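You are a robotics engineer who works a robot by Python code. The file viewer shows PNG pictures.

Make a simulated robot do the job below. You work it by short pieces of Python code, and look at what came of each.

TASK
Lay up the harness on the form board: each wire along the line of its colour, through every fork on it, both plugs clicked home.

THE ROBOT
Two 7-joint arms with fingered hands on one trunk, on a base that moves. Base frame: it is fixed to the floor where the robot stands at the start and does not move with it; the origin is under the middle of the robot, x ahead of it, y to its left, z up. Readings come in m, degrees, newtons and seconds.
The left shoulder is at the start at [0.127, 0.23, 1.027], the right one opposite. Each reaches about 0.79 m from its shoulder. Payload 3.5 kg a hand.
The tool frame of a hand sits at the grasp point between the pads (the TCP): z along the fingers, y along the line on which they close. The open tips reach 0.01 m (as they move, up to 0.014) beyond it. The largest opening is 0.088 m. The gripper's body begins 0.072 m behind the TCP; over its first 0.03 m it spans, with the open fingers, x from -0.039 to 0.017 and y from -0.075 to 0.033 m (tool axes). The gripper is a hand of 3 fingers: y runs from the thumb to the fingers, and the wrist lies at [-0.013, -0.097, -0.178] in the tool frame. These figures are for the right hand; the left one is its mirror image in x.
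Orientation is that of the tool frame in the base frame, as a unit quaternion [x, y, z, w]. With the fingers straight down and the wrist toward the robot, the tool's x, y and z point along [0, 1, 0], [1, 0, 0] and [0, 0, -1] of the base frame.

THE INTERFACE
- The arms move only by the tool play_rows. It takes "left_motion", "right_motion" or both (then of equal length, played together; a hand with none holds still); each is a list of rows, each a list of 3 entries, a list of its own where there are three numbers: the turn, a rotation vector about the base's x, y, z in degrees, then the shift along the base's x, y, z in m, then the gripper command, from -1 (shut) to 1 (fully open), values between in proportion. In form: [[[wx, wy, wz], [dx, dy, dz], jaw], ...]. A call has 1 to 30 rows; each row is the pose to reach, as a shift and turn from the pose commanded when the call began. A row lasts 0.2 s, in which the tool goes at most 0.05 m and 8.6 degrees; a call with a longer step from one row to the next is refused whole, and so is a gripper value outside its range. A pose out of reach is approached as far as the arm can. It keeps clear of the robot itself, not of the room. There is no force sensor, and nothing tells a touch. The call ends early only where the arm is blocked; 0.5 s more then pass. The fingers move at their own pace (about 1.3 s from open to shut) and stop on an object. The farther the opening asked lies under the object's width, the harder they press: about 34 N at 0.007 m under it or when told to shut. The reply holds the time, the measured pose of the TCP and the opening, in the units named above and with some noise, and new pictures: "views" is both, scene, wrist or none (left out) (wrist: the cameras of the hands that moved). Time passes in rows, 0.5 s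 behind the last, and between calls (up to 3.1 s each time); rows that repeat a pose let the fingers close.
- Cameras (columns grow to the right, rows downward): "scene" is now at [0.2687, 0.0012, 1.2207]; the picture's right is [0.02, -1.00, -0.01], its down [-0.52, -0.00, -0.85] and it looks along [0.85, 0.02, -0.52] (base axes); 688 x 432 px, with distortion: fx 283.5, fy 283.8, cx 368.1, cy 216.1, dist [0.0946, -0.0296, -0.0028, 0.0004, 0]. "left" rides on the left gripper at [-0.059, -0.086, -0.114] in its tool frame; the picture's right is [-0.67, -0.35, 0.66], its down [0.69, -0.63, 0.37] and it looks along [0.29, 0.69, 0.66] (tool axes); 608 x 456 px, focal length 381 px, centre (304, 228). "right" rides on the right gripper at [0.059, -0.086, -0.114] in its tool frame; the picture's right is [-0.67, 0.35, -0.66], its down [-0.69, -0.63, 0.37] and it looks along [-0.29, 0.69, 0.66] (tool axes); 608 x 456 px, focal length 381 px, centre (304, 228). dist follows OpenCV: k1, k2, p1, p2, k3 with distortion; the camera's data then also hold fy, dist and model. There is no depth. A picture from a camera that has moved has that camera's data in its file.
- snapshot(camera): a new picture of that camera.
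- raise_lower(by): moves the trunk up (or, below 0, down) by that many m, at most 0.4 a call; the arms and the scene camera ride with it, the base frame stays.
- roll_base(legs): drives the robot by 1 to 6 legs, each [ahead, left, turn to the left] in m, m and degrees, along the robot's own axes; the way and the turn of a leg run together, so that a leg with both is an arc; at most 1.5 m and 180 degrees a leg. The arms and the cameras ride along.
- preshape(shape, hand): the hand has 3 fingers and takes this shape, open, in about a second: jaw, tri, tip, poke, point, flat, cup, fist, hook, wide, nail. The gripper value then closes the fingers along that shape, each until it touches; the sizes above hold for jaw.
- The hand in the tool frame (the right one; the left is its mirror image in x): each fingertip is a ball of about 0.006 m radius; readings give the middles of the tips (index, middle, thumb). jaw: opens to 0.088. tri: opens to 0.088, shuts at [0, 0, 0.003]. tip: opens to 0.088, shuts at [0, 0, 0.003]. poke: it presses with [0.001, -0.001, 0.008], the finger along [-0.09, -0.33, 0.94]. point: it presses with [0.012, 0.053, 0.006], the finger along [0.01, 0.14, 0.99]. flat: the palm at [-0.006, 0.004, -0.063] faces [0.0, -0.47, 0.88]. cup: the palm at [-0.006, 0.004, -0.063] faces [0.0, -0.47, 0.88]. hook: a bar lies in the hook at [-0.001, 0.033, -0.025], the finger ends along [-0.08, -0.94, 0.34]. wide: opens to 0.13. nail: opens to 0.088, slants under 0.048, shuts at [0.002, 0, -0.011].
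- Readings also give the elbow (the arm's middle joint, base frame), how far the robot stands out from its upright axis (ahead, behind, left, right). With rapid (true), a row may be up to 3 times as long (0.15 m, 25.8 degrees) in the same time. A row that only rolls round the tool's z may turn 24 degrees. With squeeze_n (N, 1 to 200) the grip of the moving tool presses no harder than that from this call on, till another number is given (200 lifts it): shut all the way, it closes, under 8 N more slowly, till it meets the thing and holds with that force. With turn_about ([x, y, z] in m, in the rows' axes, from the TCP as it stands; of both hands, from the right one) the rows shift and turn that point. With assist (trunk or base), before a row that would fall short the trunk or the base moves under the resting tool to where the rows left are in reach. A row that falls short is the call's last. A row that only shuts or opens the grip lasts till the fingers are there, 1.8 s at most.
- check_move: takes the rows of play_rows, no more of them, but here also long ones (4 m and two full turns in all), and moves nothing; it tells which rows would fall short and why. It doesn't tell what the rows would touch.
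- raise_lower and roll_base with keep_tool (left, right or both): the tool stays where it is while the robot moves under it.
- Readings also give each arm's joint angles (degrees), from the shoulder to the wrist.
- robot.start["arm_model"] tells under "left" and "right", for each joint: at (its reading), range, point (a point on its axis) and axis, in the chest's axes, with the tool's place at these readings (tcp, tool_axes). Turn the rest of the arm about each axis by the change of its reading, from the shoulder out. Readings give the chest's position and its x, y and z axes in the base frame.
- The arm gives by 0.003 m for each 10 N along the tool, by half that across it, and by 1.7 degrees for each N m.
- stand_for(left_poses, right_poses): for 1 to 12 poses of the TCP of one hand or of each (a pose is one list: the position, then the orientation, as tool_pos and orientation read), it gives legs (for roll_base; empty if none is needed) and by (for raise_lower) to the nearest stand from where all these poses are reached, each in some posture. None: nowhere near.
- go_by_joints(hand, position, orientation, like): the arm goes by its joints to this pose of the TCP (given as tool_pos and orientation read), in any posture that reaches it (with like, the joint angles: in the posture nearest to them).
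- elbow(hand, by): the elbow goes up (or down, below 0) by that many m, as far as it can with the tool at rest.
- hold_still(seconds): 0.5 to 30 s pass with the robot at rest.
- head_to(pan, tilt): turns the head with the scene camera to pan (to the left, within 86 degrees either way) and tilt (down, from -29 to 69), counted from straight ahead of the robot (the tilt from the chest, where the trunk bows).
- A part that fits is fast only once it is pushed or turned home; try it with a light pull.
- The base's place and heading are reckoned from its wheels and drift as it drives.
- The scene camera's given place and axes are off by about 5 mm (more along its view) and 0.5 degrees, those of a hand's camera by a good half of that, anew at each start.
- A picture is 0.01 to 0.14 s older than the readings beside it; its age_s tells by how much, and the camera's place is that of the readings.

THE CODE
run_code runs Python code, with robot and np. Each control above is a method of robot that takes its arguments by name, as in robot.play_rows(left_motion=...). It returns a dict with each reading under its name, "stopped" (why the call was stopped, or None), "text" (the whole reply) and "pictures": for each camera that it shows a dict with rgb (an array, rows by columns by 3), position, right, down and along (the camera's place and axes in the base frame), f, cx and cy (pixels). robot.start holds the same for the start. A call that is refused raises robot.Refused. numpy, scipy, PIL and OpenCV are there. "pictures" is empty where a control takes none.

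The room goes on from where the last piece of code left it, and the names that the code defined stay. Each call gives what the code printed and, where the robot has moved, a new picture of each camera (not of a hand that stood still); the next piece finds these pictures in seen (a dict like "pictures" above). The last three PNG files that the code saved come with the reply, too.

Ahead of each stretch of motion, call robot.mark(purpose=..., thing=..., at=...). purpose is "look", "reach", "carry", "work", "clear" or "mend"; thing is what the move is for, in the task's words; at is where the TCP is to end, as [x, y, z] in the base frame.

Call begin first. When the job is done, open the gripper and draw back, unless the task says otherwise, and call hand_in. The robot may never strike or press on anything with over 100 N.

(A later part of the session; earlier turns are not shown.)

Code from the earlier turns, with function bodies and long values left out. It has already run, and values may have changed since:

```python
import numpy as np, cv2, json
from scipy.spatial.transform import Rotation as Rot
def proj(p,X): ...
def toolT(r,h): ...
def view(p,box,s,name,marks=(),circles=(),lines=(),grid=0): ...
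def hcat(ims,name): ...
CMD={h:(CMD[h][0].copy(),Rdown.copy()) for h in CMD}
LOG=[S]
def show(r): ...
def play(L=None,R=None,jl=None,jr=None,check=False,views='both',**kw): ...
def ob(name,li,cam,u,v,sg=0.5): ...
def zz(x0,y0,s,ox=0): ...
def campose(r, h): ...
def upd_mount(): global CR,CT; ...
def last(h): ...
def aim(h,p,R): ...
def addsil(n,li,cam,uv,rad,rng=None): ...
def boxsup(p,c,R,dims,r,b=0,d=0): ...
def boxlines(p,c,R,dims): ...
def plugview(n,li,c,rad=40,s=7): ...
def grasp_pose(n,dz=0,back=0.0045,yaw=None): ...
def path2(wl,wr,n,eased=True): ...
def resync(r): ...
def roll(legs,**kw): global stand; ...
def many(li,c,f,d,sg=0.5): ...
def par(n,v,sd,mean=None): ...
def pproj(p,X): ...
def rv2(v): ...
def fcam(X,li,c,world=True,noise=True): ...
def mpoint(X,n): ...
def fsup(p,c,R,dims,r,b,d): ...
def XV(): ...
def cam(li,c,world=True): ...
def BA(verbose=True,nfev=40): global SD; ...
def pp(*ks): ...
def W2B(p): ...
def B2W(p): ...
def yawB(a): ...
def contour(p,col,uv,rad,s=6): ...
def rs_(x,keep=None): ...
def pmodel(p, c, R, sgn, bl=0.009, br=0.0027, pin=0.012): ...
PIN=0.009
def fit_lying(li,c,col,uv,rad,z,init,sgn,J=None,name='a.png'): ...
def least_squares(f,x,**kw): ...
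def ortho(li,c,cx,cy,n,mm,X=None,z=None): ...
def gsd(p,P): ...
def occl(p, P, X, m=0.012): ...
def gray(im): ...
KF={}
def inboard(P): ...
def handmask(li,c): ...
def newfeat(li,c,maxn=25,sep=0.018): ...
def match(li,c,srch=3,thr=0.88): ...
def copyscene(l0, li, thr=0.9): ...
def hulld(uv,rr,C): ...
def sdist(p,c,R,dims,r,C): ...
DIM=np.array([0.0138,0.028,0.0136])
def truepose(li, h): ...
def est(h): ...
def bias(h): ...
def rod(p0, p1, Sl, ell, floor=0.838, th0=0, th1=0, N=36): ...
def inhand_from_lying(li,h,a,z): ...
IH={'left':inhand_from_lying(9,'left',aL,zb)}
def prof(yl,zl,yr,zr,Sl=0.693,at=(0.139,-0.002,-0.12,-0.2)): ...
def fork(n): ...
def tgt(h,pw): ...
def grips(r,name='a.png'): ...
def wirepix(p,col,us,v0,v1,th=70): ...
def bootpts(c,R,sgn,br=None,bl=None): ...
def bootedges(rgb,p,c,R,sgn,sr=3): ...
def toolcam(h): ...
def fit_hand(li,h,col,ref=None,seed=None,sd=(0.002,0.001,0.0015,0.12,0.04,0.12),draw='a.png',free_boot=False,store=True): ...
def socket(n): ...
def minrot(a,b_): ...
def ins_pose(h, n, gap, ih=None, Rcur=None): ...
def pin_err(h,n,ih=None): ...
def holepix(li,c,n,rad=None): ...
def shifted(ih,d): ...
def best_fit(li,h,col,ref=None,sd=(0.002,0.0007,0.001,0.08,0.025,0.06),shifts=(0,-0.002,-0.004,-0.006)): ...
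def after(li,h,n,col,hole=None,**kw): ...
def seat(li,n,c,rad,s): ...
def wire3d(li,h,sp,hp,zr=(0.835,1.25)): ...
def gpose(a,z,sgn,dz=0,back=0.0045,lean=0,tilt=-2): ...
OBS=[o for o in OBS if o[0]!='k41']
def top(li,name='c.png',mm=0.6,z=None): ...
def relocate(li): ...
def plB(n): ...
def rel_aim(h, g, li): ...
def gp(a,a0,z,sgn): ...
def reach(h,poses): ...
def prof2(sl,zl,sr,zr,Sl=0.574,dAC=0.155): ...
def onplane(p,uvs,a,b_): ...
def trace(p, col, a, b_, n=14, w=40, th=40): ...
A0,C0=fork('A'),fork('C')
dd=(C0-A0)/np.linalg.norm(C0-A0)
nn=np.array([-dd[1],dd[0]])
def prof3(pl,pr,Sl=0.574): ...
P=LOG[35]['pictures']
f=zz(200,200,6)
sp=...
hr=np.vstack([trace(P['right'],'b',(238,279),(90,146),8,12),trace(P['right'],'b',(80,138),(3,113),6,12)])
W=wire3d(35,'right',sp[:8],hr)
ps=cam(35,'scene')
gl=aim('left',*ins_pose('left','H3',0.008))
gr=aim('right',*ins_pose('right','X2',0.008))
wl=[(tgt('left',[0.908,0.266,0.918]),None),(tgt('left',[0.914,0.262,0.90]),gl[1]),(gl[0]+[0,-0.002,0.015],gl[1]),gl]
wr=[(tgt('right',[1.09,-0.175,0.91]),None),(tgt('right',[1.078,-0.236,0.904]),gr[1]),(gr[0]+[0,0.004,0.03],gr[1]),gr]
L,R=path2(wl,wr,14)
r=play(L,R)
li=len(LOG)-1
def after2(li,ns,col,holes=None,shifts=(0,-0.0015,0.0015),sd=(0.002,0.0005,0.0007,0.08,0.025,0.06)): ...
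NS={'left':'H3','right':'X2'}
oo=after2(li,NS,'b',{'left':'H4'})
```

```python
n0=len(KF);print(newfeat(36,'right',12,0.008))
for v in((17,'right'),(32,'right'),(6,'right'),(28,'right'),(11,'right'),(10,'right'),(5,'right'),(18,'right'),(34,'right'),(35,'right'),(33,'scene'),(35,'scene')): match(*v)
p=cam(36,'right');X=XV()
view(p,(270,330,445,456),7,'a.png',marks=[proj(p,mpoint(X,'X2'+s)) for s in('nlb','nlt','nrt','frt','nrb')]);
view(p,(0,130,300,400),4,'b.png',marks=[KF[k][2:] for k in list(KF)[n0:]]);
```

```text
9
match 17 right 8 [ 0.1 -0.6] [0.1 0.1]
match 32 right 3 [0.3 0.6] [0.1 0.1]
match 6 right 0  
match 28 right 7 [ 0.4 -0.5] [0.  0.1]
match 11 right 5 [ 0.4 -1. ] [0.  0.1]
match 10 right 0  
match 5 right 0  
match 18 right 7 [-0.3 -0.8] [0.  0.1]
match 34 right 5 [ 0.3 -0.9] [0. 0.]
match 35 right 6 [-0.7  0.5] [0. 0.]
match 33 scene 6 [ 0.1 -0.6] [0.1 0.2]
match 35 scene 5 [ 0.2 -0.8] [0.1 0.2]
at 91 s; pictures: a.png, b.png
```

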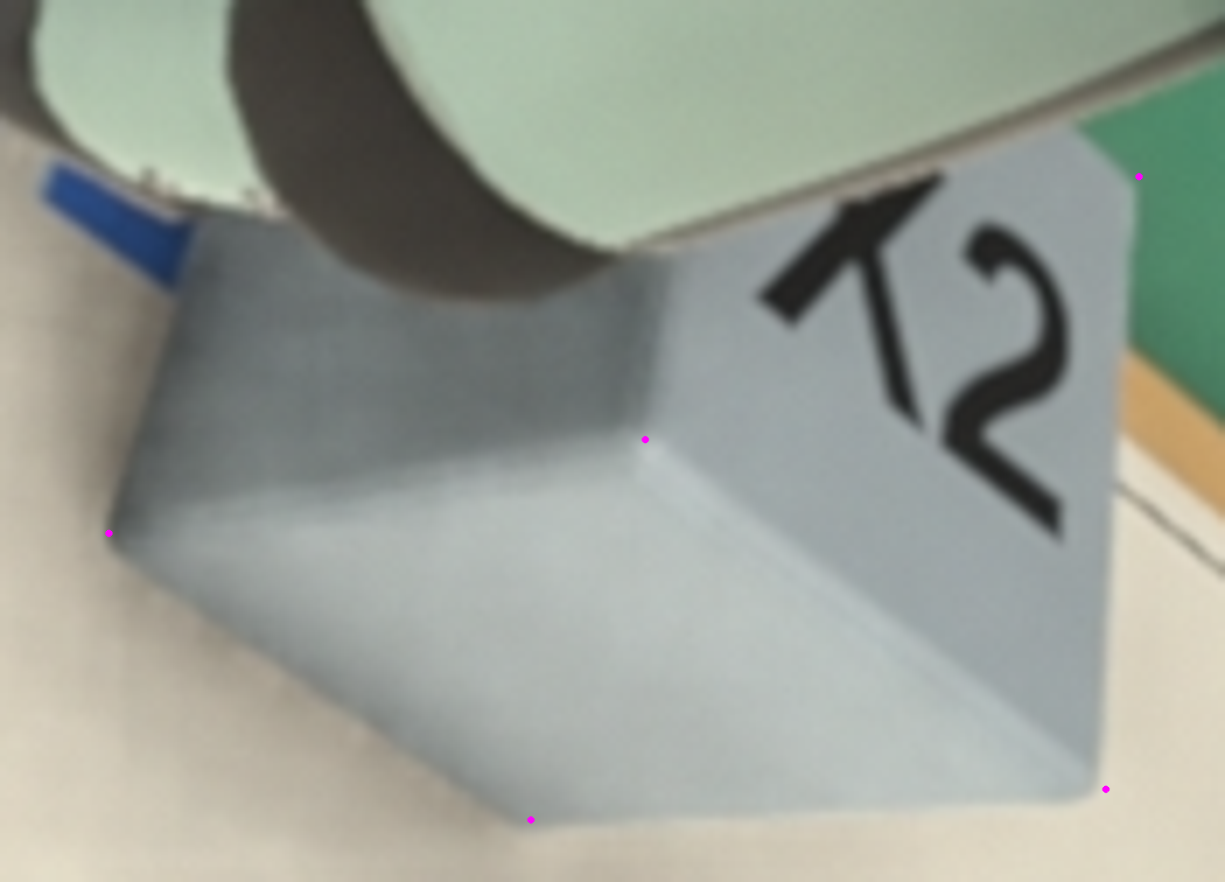

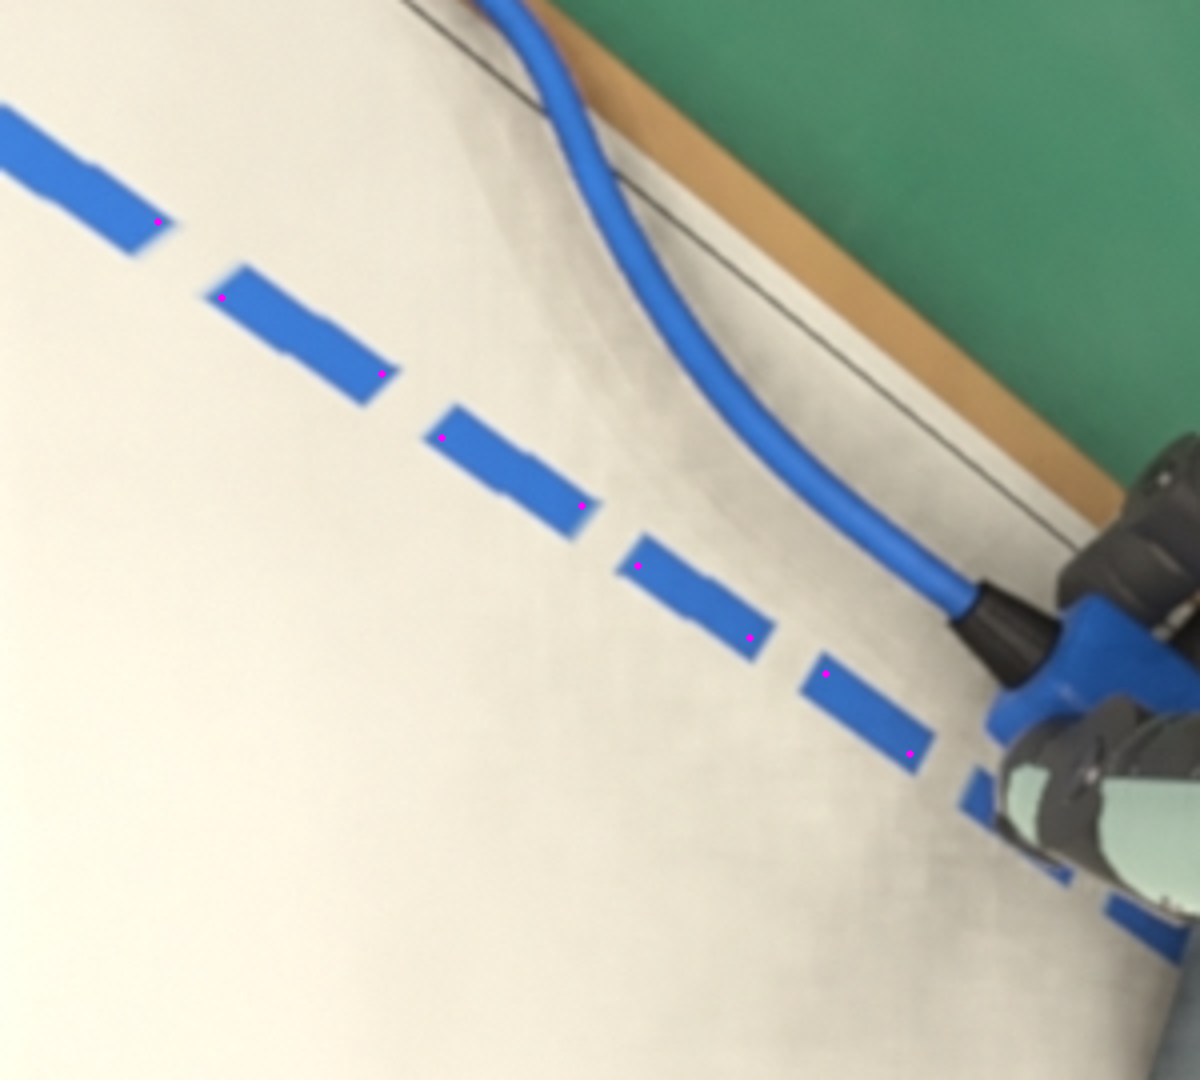

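```python
many(36,'right',zz(270,330,7),{'X2nlb':(102,541),'X2nlt':(646,447),'X2nrt':(1098,800),'X2frt':(1139,183),'X2nrb':(515,830)},0.7)
for l in(33,35,28): 
    ob('X2h',l,'scene',*holepix(l,'scene','X2',rad=3),sg=0.3)
BA();pp('X2','hz','v36right','v36left','st3')
for h,n in NS.items():
    IH[h]=oo[h];pin_err(h,n);print(est(h)[0],bias(h)[0])
```

```text
X2 hole [490.4107 260.401 ] pred 490.73229842622743 260.3370356784183 area 4.8125 major 6.760509820749221
X2 hole [490.4243 260.3059] pred 490.7254867887071 260.2434825831806 area 4.75 major 6.4736892260335495
X2 hole [478.793  241.9939] pred 479.0953314396354 241.96804909662876 area 3.8125 major 6.645222959754892
cost 309.0 n 4080 it 3
[(('sil', 'rL', 0, 'scene'), 2.6), (('sil', 'rL', 1, 'left'), 2.3), (('sil', 'rR', 2, 'right'), 3.3), (('sil', 'rL', 2, 'left'), 3.2), (('prior', 'calright'), 2.2), (('prior', 'v6left'), 2.3), (('prior', 'v15left'), 2.8), (('prior', 'v19right'), 2.6), (('prior', 'v26right'), 2.5), (('prior', 'v28right'), 2.2)]
X2 [ 1.0763 -0.2136  0.0008] sd [0.0006 0.0005 0.0033]
hz [0.8613] sd [0.0005]
v36right [ 0.0001  0.0002  0.0004  0.     -0.      0.0007] sd [0.0003 0.0003 0.0003 0.0011 0.0011 0.001 ]
v36left [ 0.0009 -0.0009 -0.0005 -0.001  -0.0001  0.0002] sd [0.0003 0.0003 0.0002 0.001  0.001  0.0008]
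st3 [-0.0028 -0.0017  0.0014] sd [0.0004 0.0008 0.0008]
pin tip: depth -8.3 far -0.5 up -0.1 mm; axis far -1.7 up 1.0 deg
[0.9224 0.2629 0.8654] [-0.0104  0.0055  0.002 ]
pin tip: depth -6.9 far 0.4 up 1.3 mm; axis far -1.6 up 2.9 deg
[ 1.0789 -0.1786  0.8654] [-0.008   0.0057  0.0022]
at 91 s; pictures: none, as the robot has not moved
```

```python
def ins_half(h,n,gap):
    sgn=1 if h=='left' else -1;c,R=IH[h];P,ax=socket(n);Rt=est(h)[1];dv=Rot.from_matrix(minrot(Rt@R[:,1]*sgn,ax)).as_rotvec();Rt=rv2(dv*0.6)@Rt
    return aim(h,P-gap*ax-Rt@(c+sgn*R[:,1]*(DIM[1]/2+PIN)),Rt)
robot.mark(purpose='work',thing='blue plugs into header port 3 and holder X2',at=[float(v) for v in ins_pose('right','X2',-PIN)[0]])
B0={h:bias(h)[0] for h in NS}
L,R=[[ins_half(h,n,d) for d in(0.005,0.002,-0.001,-0.003)] for h,n in NS.items()]
r=play(L,R);li=len(LOG)-1
oo=after2(li,NS,'b',{'left':'H4'},shifts=(0,-0.0015,-0.003))
```

```text
t 92.1 stopped None base [0.3883, -0.0025, -0.2] chest [0.4591, 0.0015, 1.006]
left [0.9223 0.2722 0.8657] err mm [-9.8  3.6  1.9] rot [-0.22 -0.09  0.01] gap 0.0098 elbow [0.6325, 0.5103, 1.0594] j [84.1, 94.8, -59.3, 129.7, 85.5, -77.7, 92.5]
right [ 1.0786 -0.1869  0.866 ] err mm [-8.   7.4  3.2] rot [-0.09 -0.05  0.74] gap 0.0048 elbow [0.7585, -0.4078, 1.0663] j [108.0, 65.0, -83.4, 90.6, 87.8, -67.1, 78.1]
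LOG 37
left [[-0.0055, 0.0106, 0.0035], [0.0084, 0.0097, 0.0025], [-0.0005, -0.0112, 0.0016]]
match 37 left 17 [2.2 0.8] [0.5 0.5]
H4 hole [310.5769 426.1751] pred 315.92595954220366 427.8848356150929 area 131.625 major 6.852506646468627
right [[0.0048, 0.0097, 0.0049], [-0.0083, 0.0103, 0.0029], [0.0003, -0.0119, 0.0033]]
match 37 right 7 [-0.6 -0.7] [0. 0.]
match 37 scene 37 [-0.1 -0.4] [0.1 0.2]
left shift mm [-0.6 -0.1 -0.2] roll,yaw,pitch [ 0.1 -2.1  3.2] [] n 60 60 rms 0.34 
 centre [ 0.0035 -0.001   0.0044] axis [ 0.994  -0.0458 -0.1   ] pin tip [ 0.0264 -0.0021  0.0021] sd [0.2 0.5 0.6] fingers mid y -0.0005
pin tip: depth 1.4 far -0.4 up 1.2 mm; axis far -2.9 up 3.1 deg
if unmoved in hand: pin tip: depth 2.1 far 0.6 up -0.2 mm; axis far -0.7 up 0.0 deg
[0.9225 0.2732 0.8659] [0.9223 0.2722 0.8657] bias [-0.0096  0.0046  0.002 ] sd [0.0003 0.0003 0.0002]
right shift mm [ 0.6  0.  -0.1] roll,yaw,pitch [ 1.6  1.8 -1.4] [] n 61 62 rms 0.27 
 centre [-0.0045 -0.0009  0.0038] axis [-0.9943  0.0079 -0.1053] pin tip [-0.0274 -0.0007  0.0014] sd [0.1 0.4 0.5] fingers mid y -0.001
pin tip: depth 1.1 far -0.2 up 0.9 mm; axis far -2.3 up 2.2 deg
if unmoved in hand: pin tip: depth 1.7 far 0.4 up 0.3 mm; axis far -0.7 up 1.0 deg
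[ 1.0789 -0.1874  0.8655] [ 1.0786 -0.1869  0.866 ] bias [-0.0077  0.0069  0.0026] sd [0.0003 0.0003 0.0003]
at 92 s; pictures: scene, right, left, a.png, b.png
```

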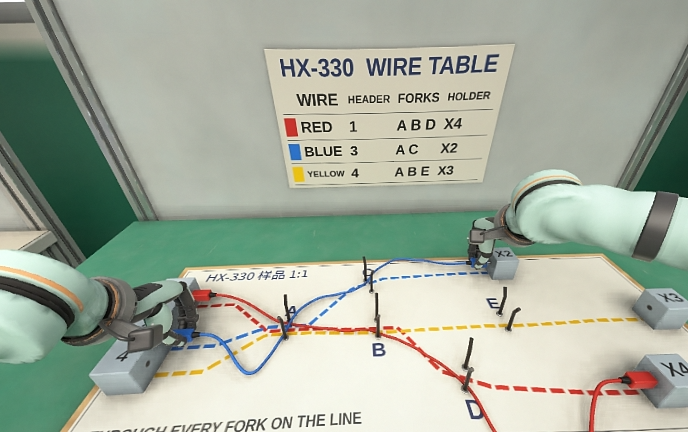

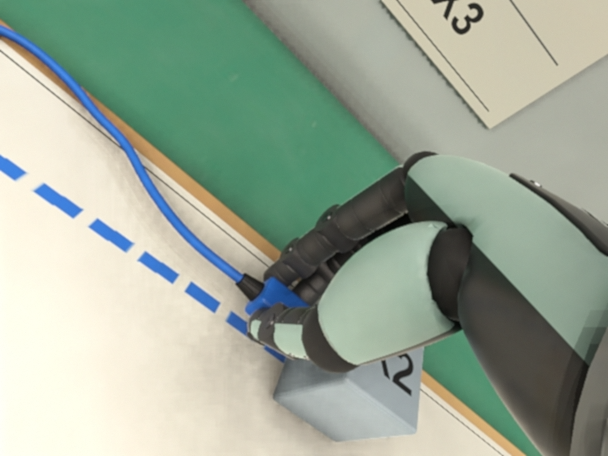

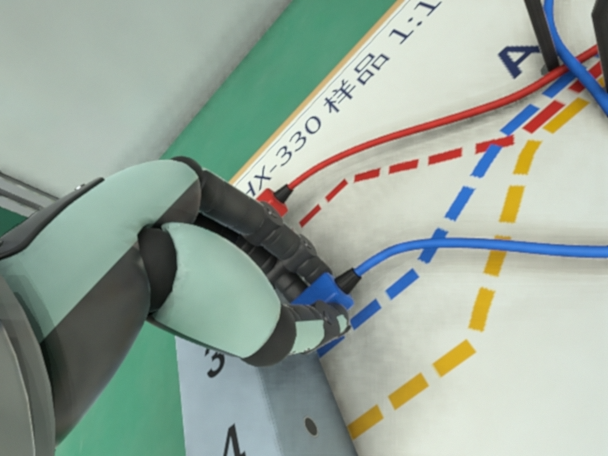

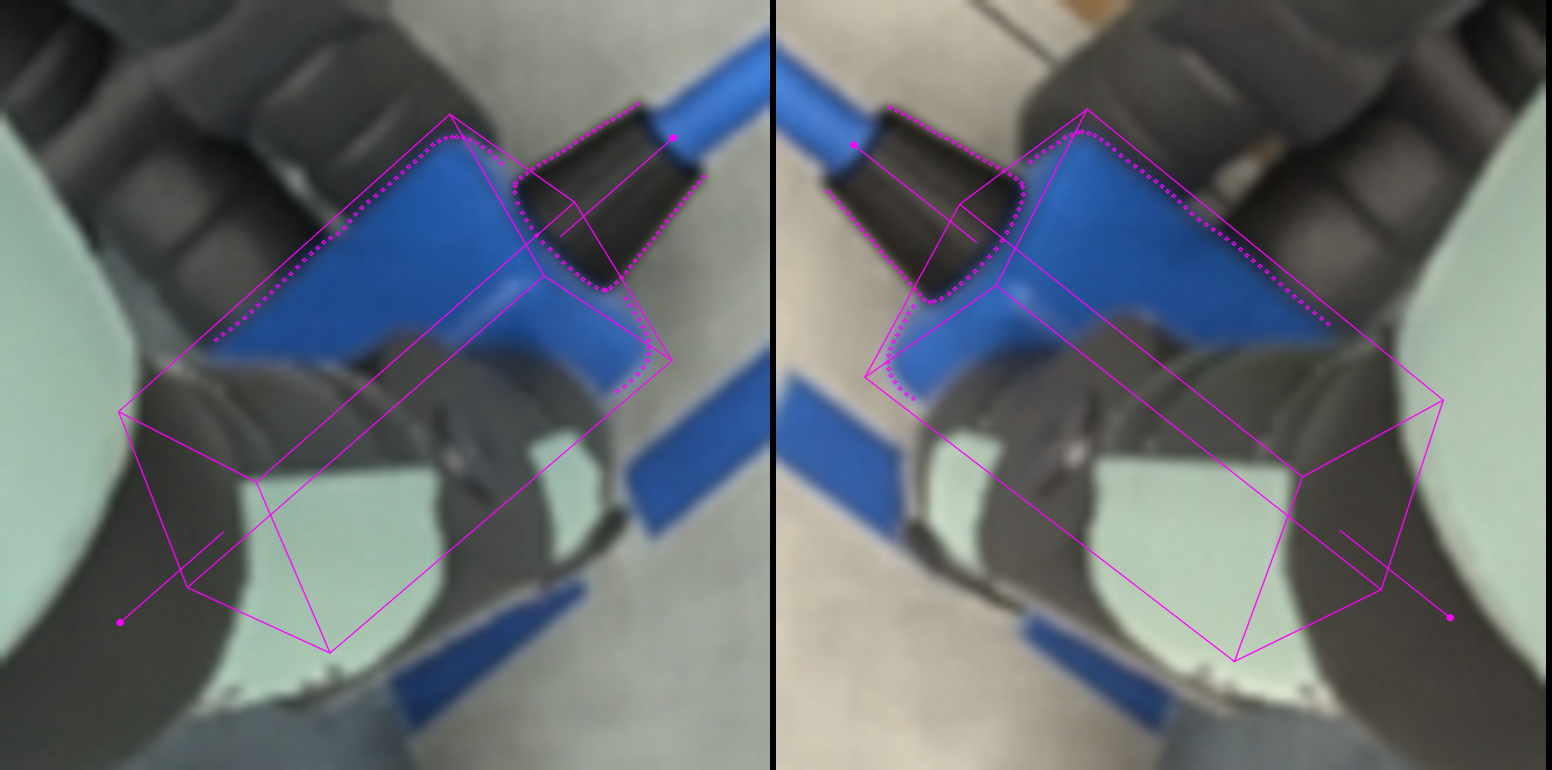

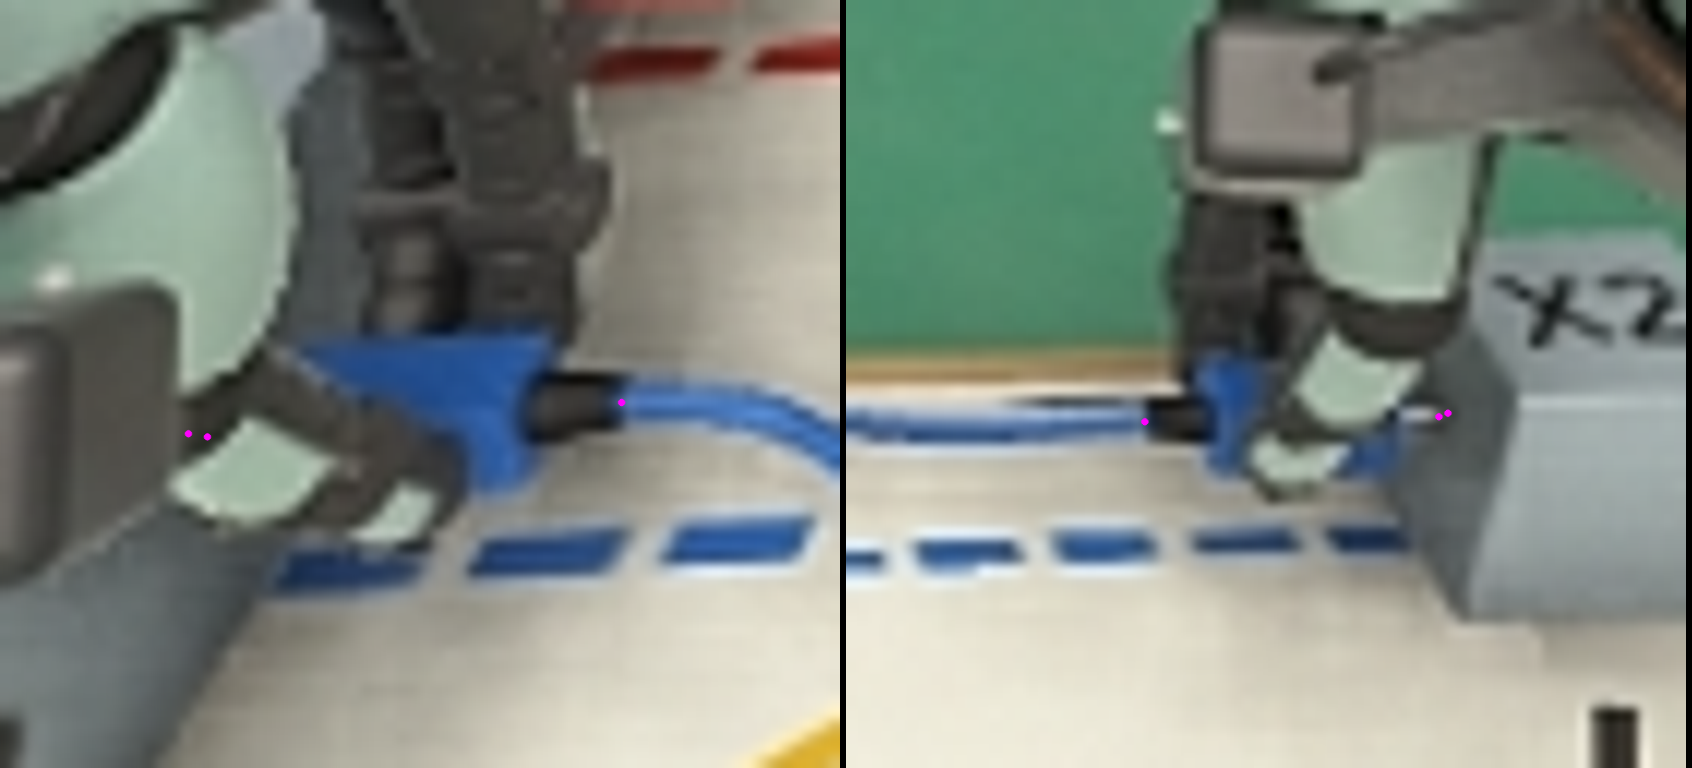

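```python
AX={h:socket(n)[1] for h,n in NS.items()}
L,R=[[(CMD[h][0]+[-0.0004,0,0]+AX[h]*d,CMD[h][1]) for d in(0.001,0.004,0.007,0.010,0.0125,0.0135)] for h in NS]
r=play(L,R,-1,-1,squeeze_n=20);li=len(LOG)-1
oo=after2(li,NS,'b',{'left':'H4'},shifts=(-0.001,-0.003,-0.005))
```

```text
t 93.7 stopped None base [0.3883, -0.0025, -0.2] chest [0.4592, 0.0015, 1.0061]
left [0.9206 0.2823 0.8652] err mm [-10.4   0.2   1.4] rot [-0.54 -0.11 -0.49] gap 0.0093 elbow [0.6184, 0.5125, 1.066] j [83.0, 97.0, -58.9, 129.5, 85.6, -74.7, 89.5]
right [ 1.0802 -0.1965  0.8663] err mm [-6.8 11.3  3.5] rot [0.31 0.02 1.07] gap 0.0045 elbow [0.7525, -0.4131, 1.0615] j [107.3, 66.3, -82.8, 90.6, 88.4, -66.0, 76.1]
LOG 38
left [[-0.0015, 0.0106, 0.0028], [0.0084, 0.0097, 0.0025], [-0.0025, -0.0106, 0.0015]]
match 38 left 20 [0.3 1. ] [0.1 0.2]
H4 hole [331.201  409.6029] pred 333.82389010865586 408.60582654595123 area 119.0 major 6.83961108719465
right [[0.0049, 0.0091, 0.004], [-0.0095, 0.0107, 0.0036], [0.0015, -0.0113, 0.0028]]
match 38 right 7 [ 0.1 -0.1] [0.  0.1]
match 38 scene 39 [-0.  -0.2] [0.1 0.2]
left shift mm [-0.4 -0.1 -0.9] roll,yaw,pitch [-2.  -2.9  1.5] [] n 63 59 rms 0.43 
 centre [ 0.0007 -0.0011  0.0037] axis [ 0.9958 -0.0607 -0.0685] pin tip [ 0.0236 -0.0025  0.0021] sd [0.2 0.5 0.6] fingers mid y -0.0002
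pin tip: depth 8.6 far -1.3 up 1.9 mm; axis far -3.3 up 1.0 deg
if unmoved in hand: pin tip: depth 12.0 far 0.1 up 0.3 mm; axis far -0.3 up -0.3 deg
[0.9213 0.2831 0.8666] [0.9206 0.2823 0.8652] bias [-0.0097  0.001   0.0027] sd [0.0002 0.0002 0.0002]
right shift mm [-0.3 -0.1 -0.5] roll,yaw,pitch [ 3.2  3.5 -0.9] [] n 64 62 rms 0.44 
 centre [-0.0024 -0.001   0.0034] axis [-0.995  -0.0195 -0.0964] pin tip [-0.0253 -0.0015  0.0012] sd [0.1 0.4 0.6] fingers mid y -0.0007
pin tip: depth 8.2 far -0.9 up 1.5 mm; axis far -3.6 up 1.3 deg
if unmoved in hand: pin tip: depth 10.9 far 0.4 up 0.6 mm; axis far -0.4 up 0.6 deg
[ 1.0792 -0.1966  0.866 ] [ 1.0802 -0.1965  0.8663] bias [-0.0077  0.0112  0.0031] sd [0.0003 0.0003 0.0003]
at 94 s; pictures: scene, right, left, a.png, b.png
```

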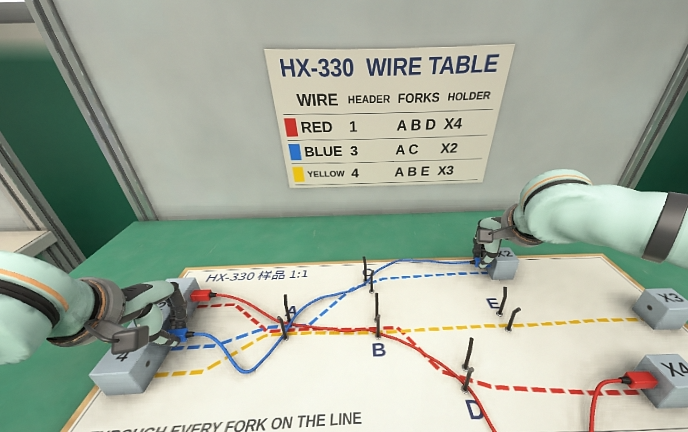

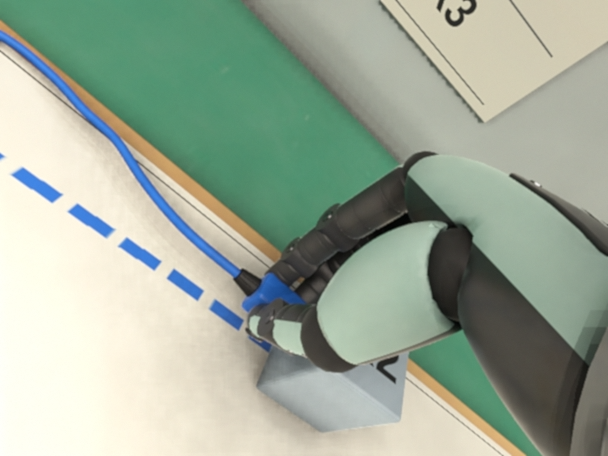

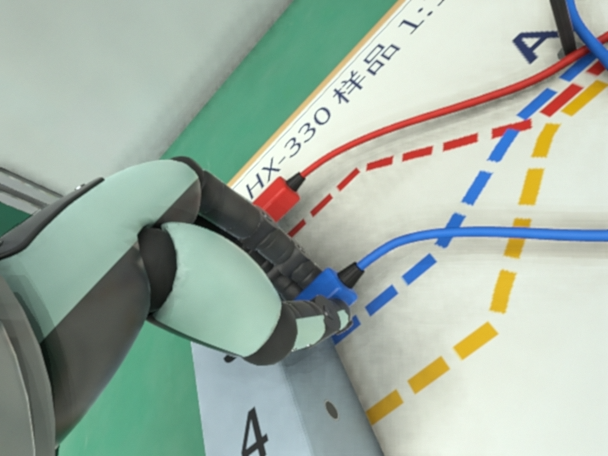

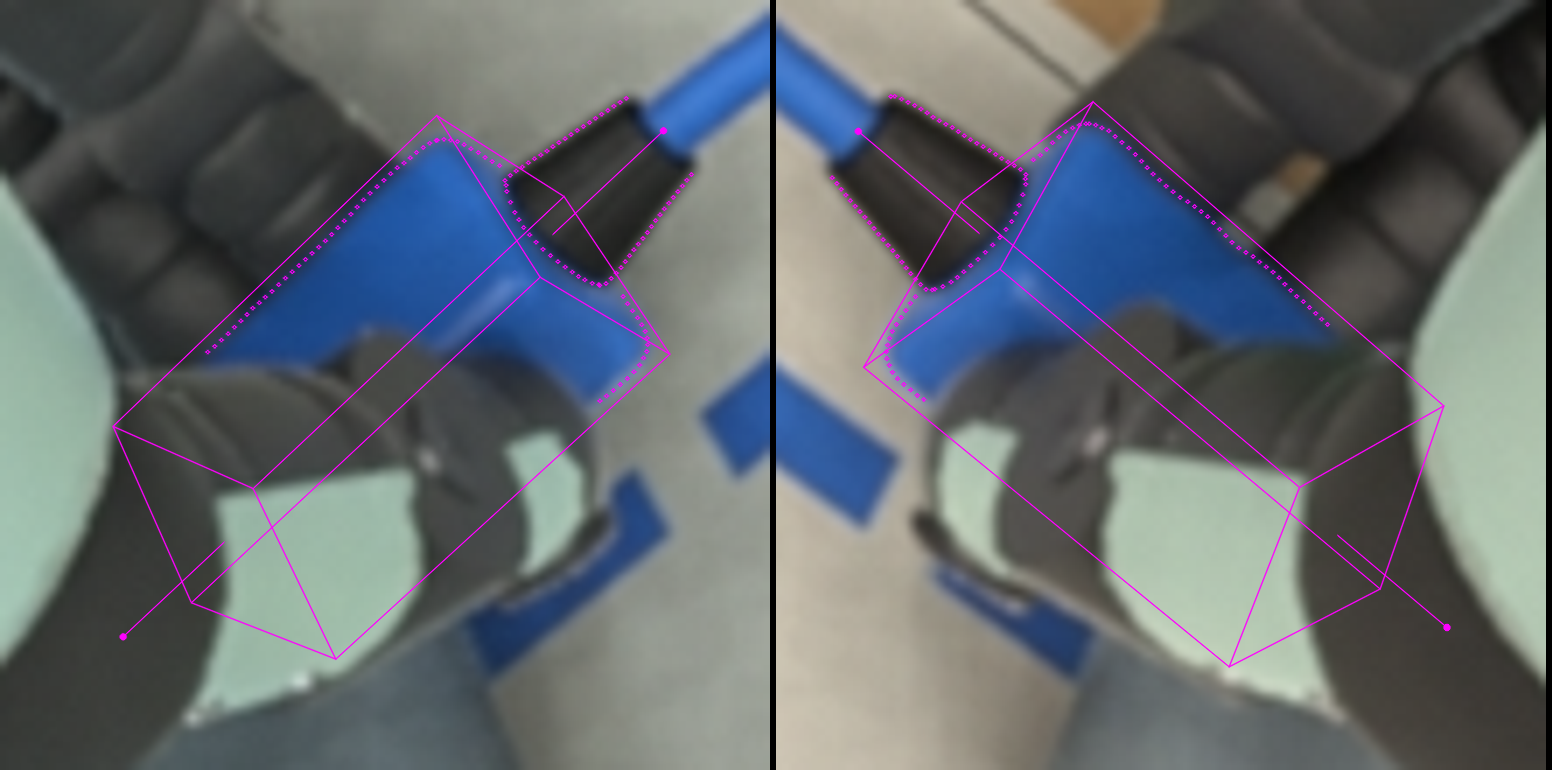

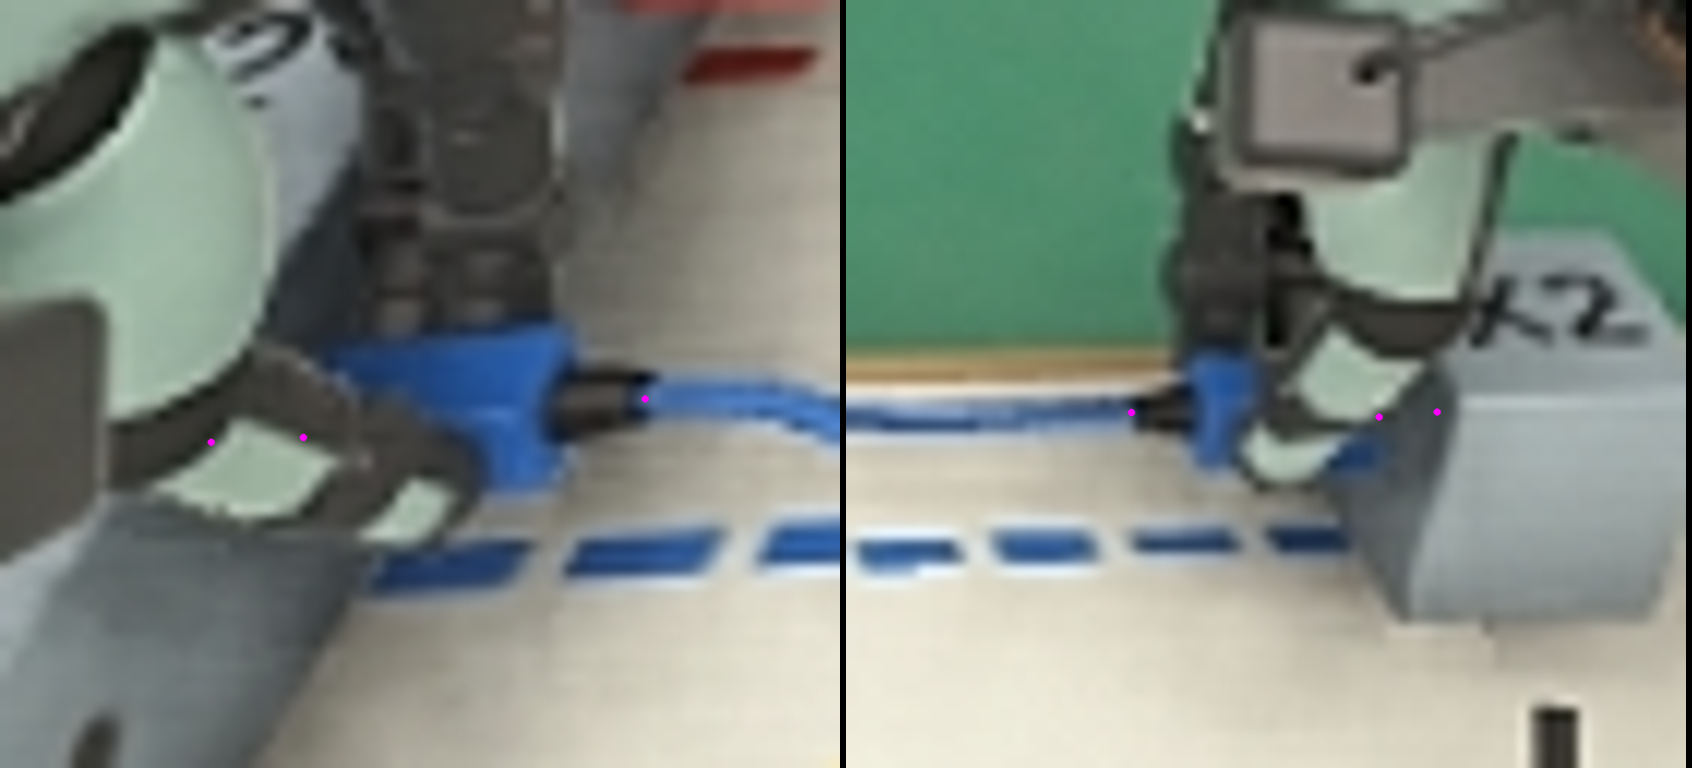

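```python
import inspect
print(LOG[-1]['text'][:2500])
for h in ('left','right'): print(h,bias(h)[0],B0[h], (bias(h)[0]-B0[h])@AX[h])
```

```text
time_s: 93.7
left_tool_pos: [0.9206, 0.2823, 0.8652]
left_orientation: [0.688, 0.725, -0.001, 0.031]
left_finger_gap: 0.0093
left_shape: jaw
left_fingertips: [[-0.0015, 0.0106, 0.0028], [0.0084, 0.0097, 0.0025], [-0.0025, -0.0106, 0.0015]]
left_joint angles: [83.0, 97.0, -58.9, 129.5, 85.6, -74.7, 89.5]
left_elbow: [0.6184, 0.5125, 1.066]
right_tool_pos: [1.0802, -0.1965, 0.8663]
right_orientation: [0.7, 0.713, 0.039, -0.012]
right_finger_gap: 0.0045
right_shape: jaw
right_fingertips: [[0.0049, 0.0091, 0.004], [-0.0095, 0.0107, 0.0036], [0.0015, -0.0113, 0.0028]]
right_joint angles: [107.3, 66.3, -82.8, 90.6, 88.4, -66.0, 76.1]
right_elbow: [0.7525, -0.4131, 1.0615]
left joints allow a turn about the tool's z of: [120.0, -60.0]
right joints allow a turn about the tool's z of: [100.0, -100.0]
trunk travel left (down, up): [-0.096, 0.358]
robot x, y, heading: [0.3883, -0.0025, -0.2]
stands out: [0.737, 0.241, 0.584, 0.484]
chest position: [0.4592, 0.0015, 1.0061]
chest axes: [[0.9437, -0.002, -0.3309], [0.0019, 1.0, -0.0005], [0.3309, -0.0002, 0.9437]]
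head pan, tilt: [1.3, 12.4]
left [-0.0097  0.001   0.0027] [-0.0104  0.0055  0.002 ] -0.004535181187320786
right [-0.0077  0.0112  0.0031] [-0.008   0.0057  0.0022] -0.005480652568151844
at 94 s; pictures: none, as the robot has not moved
```

```python
robot.mark(purpose="work",thing="blue plugs: light pull to check that they hold",at=[float(x) for x in est('left')[0]])
bk={'left':0.0095,'right':0.0105}
P={h:[(CMD[h][0]-AX[h]*bk[h]*u,CMD[h][1]) for u in (0.45,0.8,1.0)] for h in AX}
r=play(P['left'],P['right']);li=len(LOG)-1
oo=after2(li,NS,'b',{'left':'H4'},shifts=(0,-0.002,0.002))
for h in ('left','right'): print(h,'load along AX',(bias(h)[0]-B0[h])@AX[h])
```

```text
t 94.8 stopped None base [0.3882, -0.0025, -0.2] chest [0.4574, -0.0004, 1.0067]
left [0.9197 0.2784 0.8644] err mm [-11.8   5.8   0.6] rot [-0.06 -0.08  0.17] gap 0.0085 elbow [0.6252, 0.5107, 1.0637] j [83.5, 95.6, -59.0, 129.6, 85.5, -77.0, 91.7]
right [ 1.078  -0.1923  0.8656] err mm [-8.4  5.   2.8] rot [-0.01 -0.12  0.57] gap 0.0042 elbow [0.7562, -0.4086, 1.0677] j [107.6, 65.4, -83.1, 90.5, 87.9, -67.1, 77.6]
LOG 39
left [[-0.0058, 0.0079, 0.0028], [0.0096, 0.0091, 0.0029], [0.0018, -0.012, 0.0018]]
match 39 left 19 [ 1.8 -0.9] [0.1 0.2]
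H4 hole [319.9096 414.3338] pred 319.44908170937276 420.77421723427517 area 125.1875 major 6.652842251204302
right [[0.0043, 0.0083, 0.0038], [-0.0095, 0.0107, 0.0036], [-0.0015, -0.0111, 0.0033]]
match 39 right 7 [-0.3 -0.3] [0. 0.]
match 39 scene 37 [-0.  -0.3] [0.1 0.2]
left shift mm [ 1.  -0.7 -0.4] roll,yaw,pitch [-1.6  4.1  1.8] [] n 67 61 rms 0.44 
 centre [ 0.0051 -0.0017  0.0042] axis [ 0.9952  0.0614 -0.0767] pin tip [ 0.028  -0.0002  0.0024] sd [0.2 0.5 0.7] fingers mid y -0.0017
pin tip: depth 8.4 far -0.1 up 1.1 mm; axis far 3.1 up 2.1 deg
if unmoved in hand: pin tip: depth 7.5 far -0.9 up -0.0 mm; axis far -0.9 up 0.1 deg
[0.9209 0.2784 0.8661] [0.9197 0.2784 0.8644] bias [-0.0106  0.0058  0.0022] sd [0.0002 0.0003 0.0002]
right shift mm [ 1.1  0.3 -0.4] roll,yaw,pitch [-0.5 -1.7 -1.4] [] n 66 63 rms 0.34 
 centre [-0.006  -0.0007  0.0035] axis [-0.992   0.0641 -0.1076] pin tip [-0.0288  0.0008  0.001 ] sd [0.2 0.4 0.6] fingers mid y -0.0008
pin tip: depth 8.3 far -0.2 up 1.1 mm; axis far 0.7 up 2.6 deg
if unmoved in hand: pin tip: depth 7.4 far -1.1 up 0.2 mm; axis far -0.9 up 1.1 deg
[ 1.0779 -0.1931  0.8653] [ 1.078  -0.1923  0.8656] bias [-0.0085  0.0042  0.0025] sd [0.0003 0.0002 0.0003]
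left load along AX 0.0003095344045356434
right load along AX 0.0015241996867202067
at 95 s; pictures: scene, right, left, a.png, b.png
```

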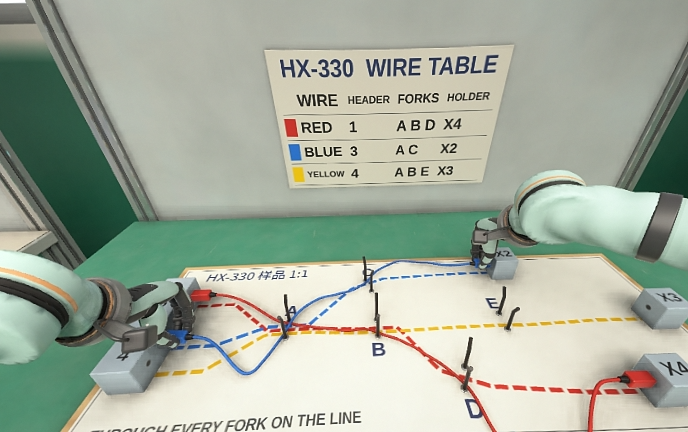

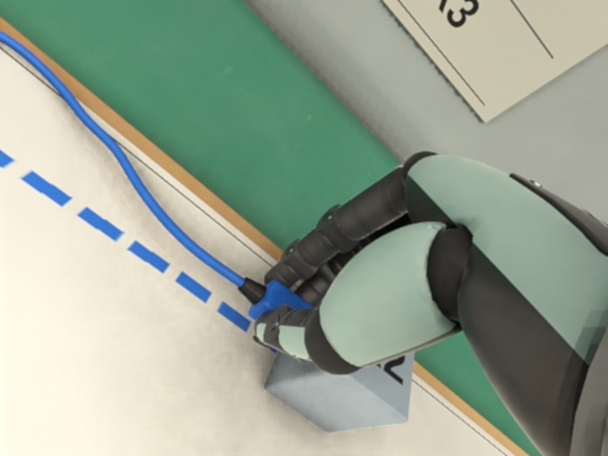

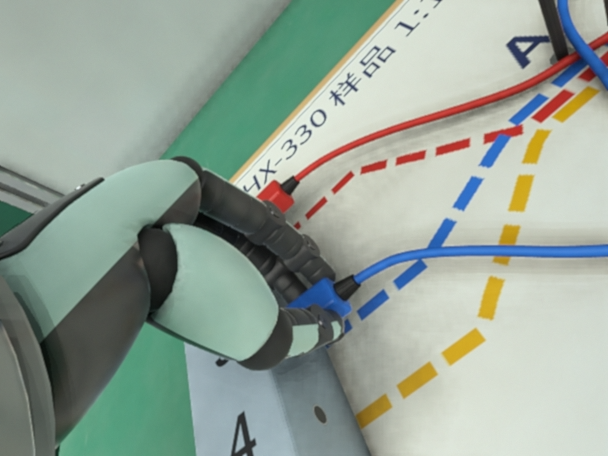

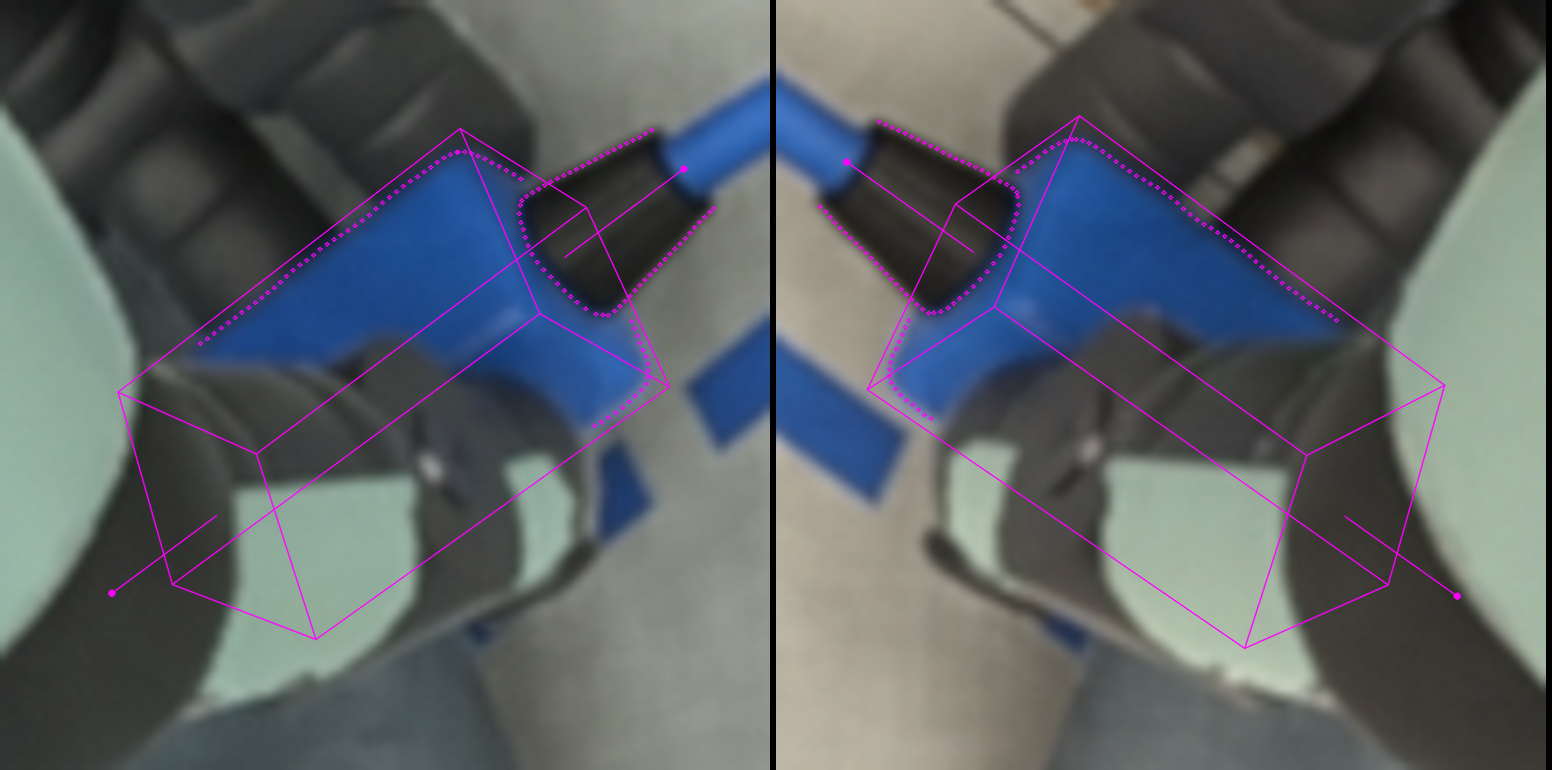

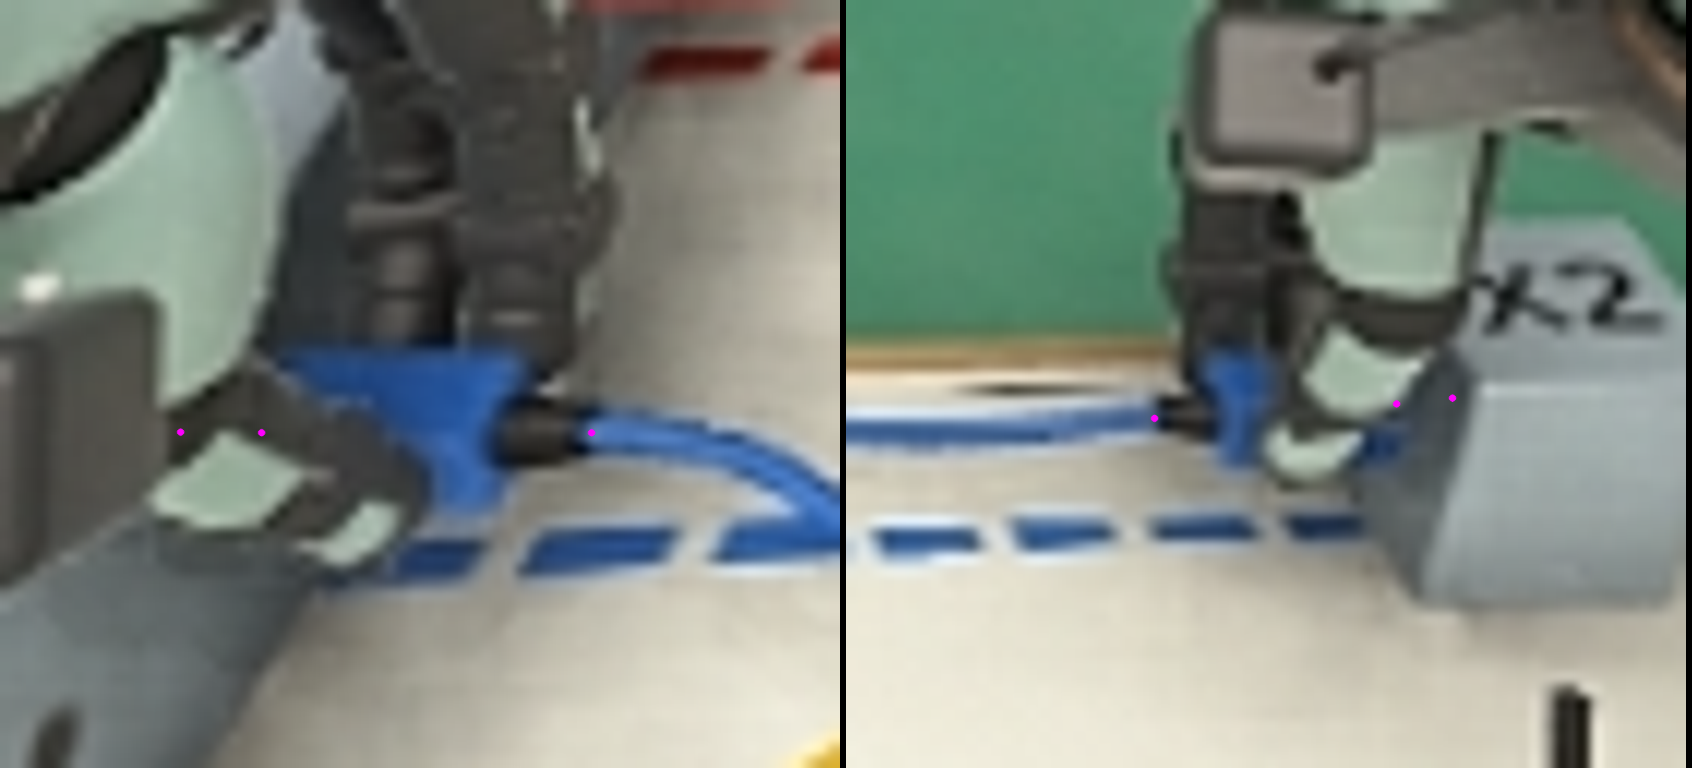

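```python
h='left'
r=play([(CMD[h][0]-AX[h]*0.002,CMD[h][1])],None);li=len(LOG)-1
oo2=after2(li,{'left':'H3'},'b',{'left':'H4'},shifts=(0,-0.002,0.002))
print(h,'load along AX',(bias(h)[0]-B0[h])@AX[h])
```

```text
t 95.2 stopped None base [0.3883, -0.0025, -0.2] chest [0.4575, 0.0, 1.0066]
left [0.9196 0.2763 0.8646] err mm [-12.    5.7   0.8] rot [-0.07 -0.08  0.33] gap 0.0084 elbow [0.6308, 0.5107, 1.0597] j [83.6, 95.3, -59.0, 129.7, 85.5, -77.5, 92.1]
right [ 1.0781 -0.192   0.8656] err mm [-8.3  5.3  2.8] rot [-0.17  0.04  0.41] gap 0.0041 elbow [0.7562, -0.4086, 1.0677] j [107.6, 65.4, -83.1, 90.5, 87.9, -67.1, 77.6]
LOG 40
left [[-0.006, 0.008, 0.0028], [0.0096, 0.0091, 0.0029], [0.0021, -0.012, 0.0017]]
match 40 left 19 [ 0.1 -0.3] [0.1 0.2]
H4 hole [317.1232 416.1889] pred 316.6171280406539 416.2674858397663 area 128.0625 major 6.886526888661535
match 40 scene 37 [-0.1 -0.2] [0.1 0.2]
left shift mm [ 2.1 -0.7 -0.5] roll,yaw,pitch [-0.9  3.4  2.8] [] n 64 60 rms 0.43 
 centre [ 0.0062 -0.0017  0.004 ] axis [ 0.9945  0.0498 -0.0928] pin tip [ 0.0291 -0.0005  0.0019] sd [0.2 0.5 0.7] fingers mid y -0.0017
pin tip: depth 8.3 far -0.4 up 1.6 mm; axis far 2.2 up 3.2 deg
if unmoved in hand: pin tip: depth 6.2 far -1.0 up 0.0 mm; axis far -1.0 up 0.2 deg
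[0.9209 0.2771 0.8661] [0.9196 0.2763 0.8646] bias [-0.0107  0.0065  0.0022] sd [0.0002 0.0002 0.0002]
left load along AX 0.0010174263131688195
at 95 s; pictures: scene, a.png, b.png
```

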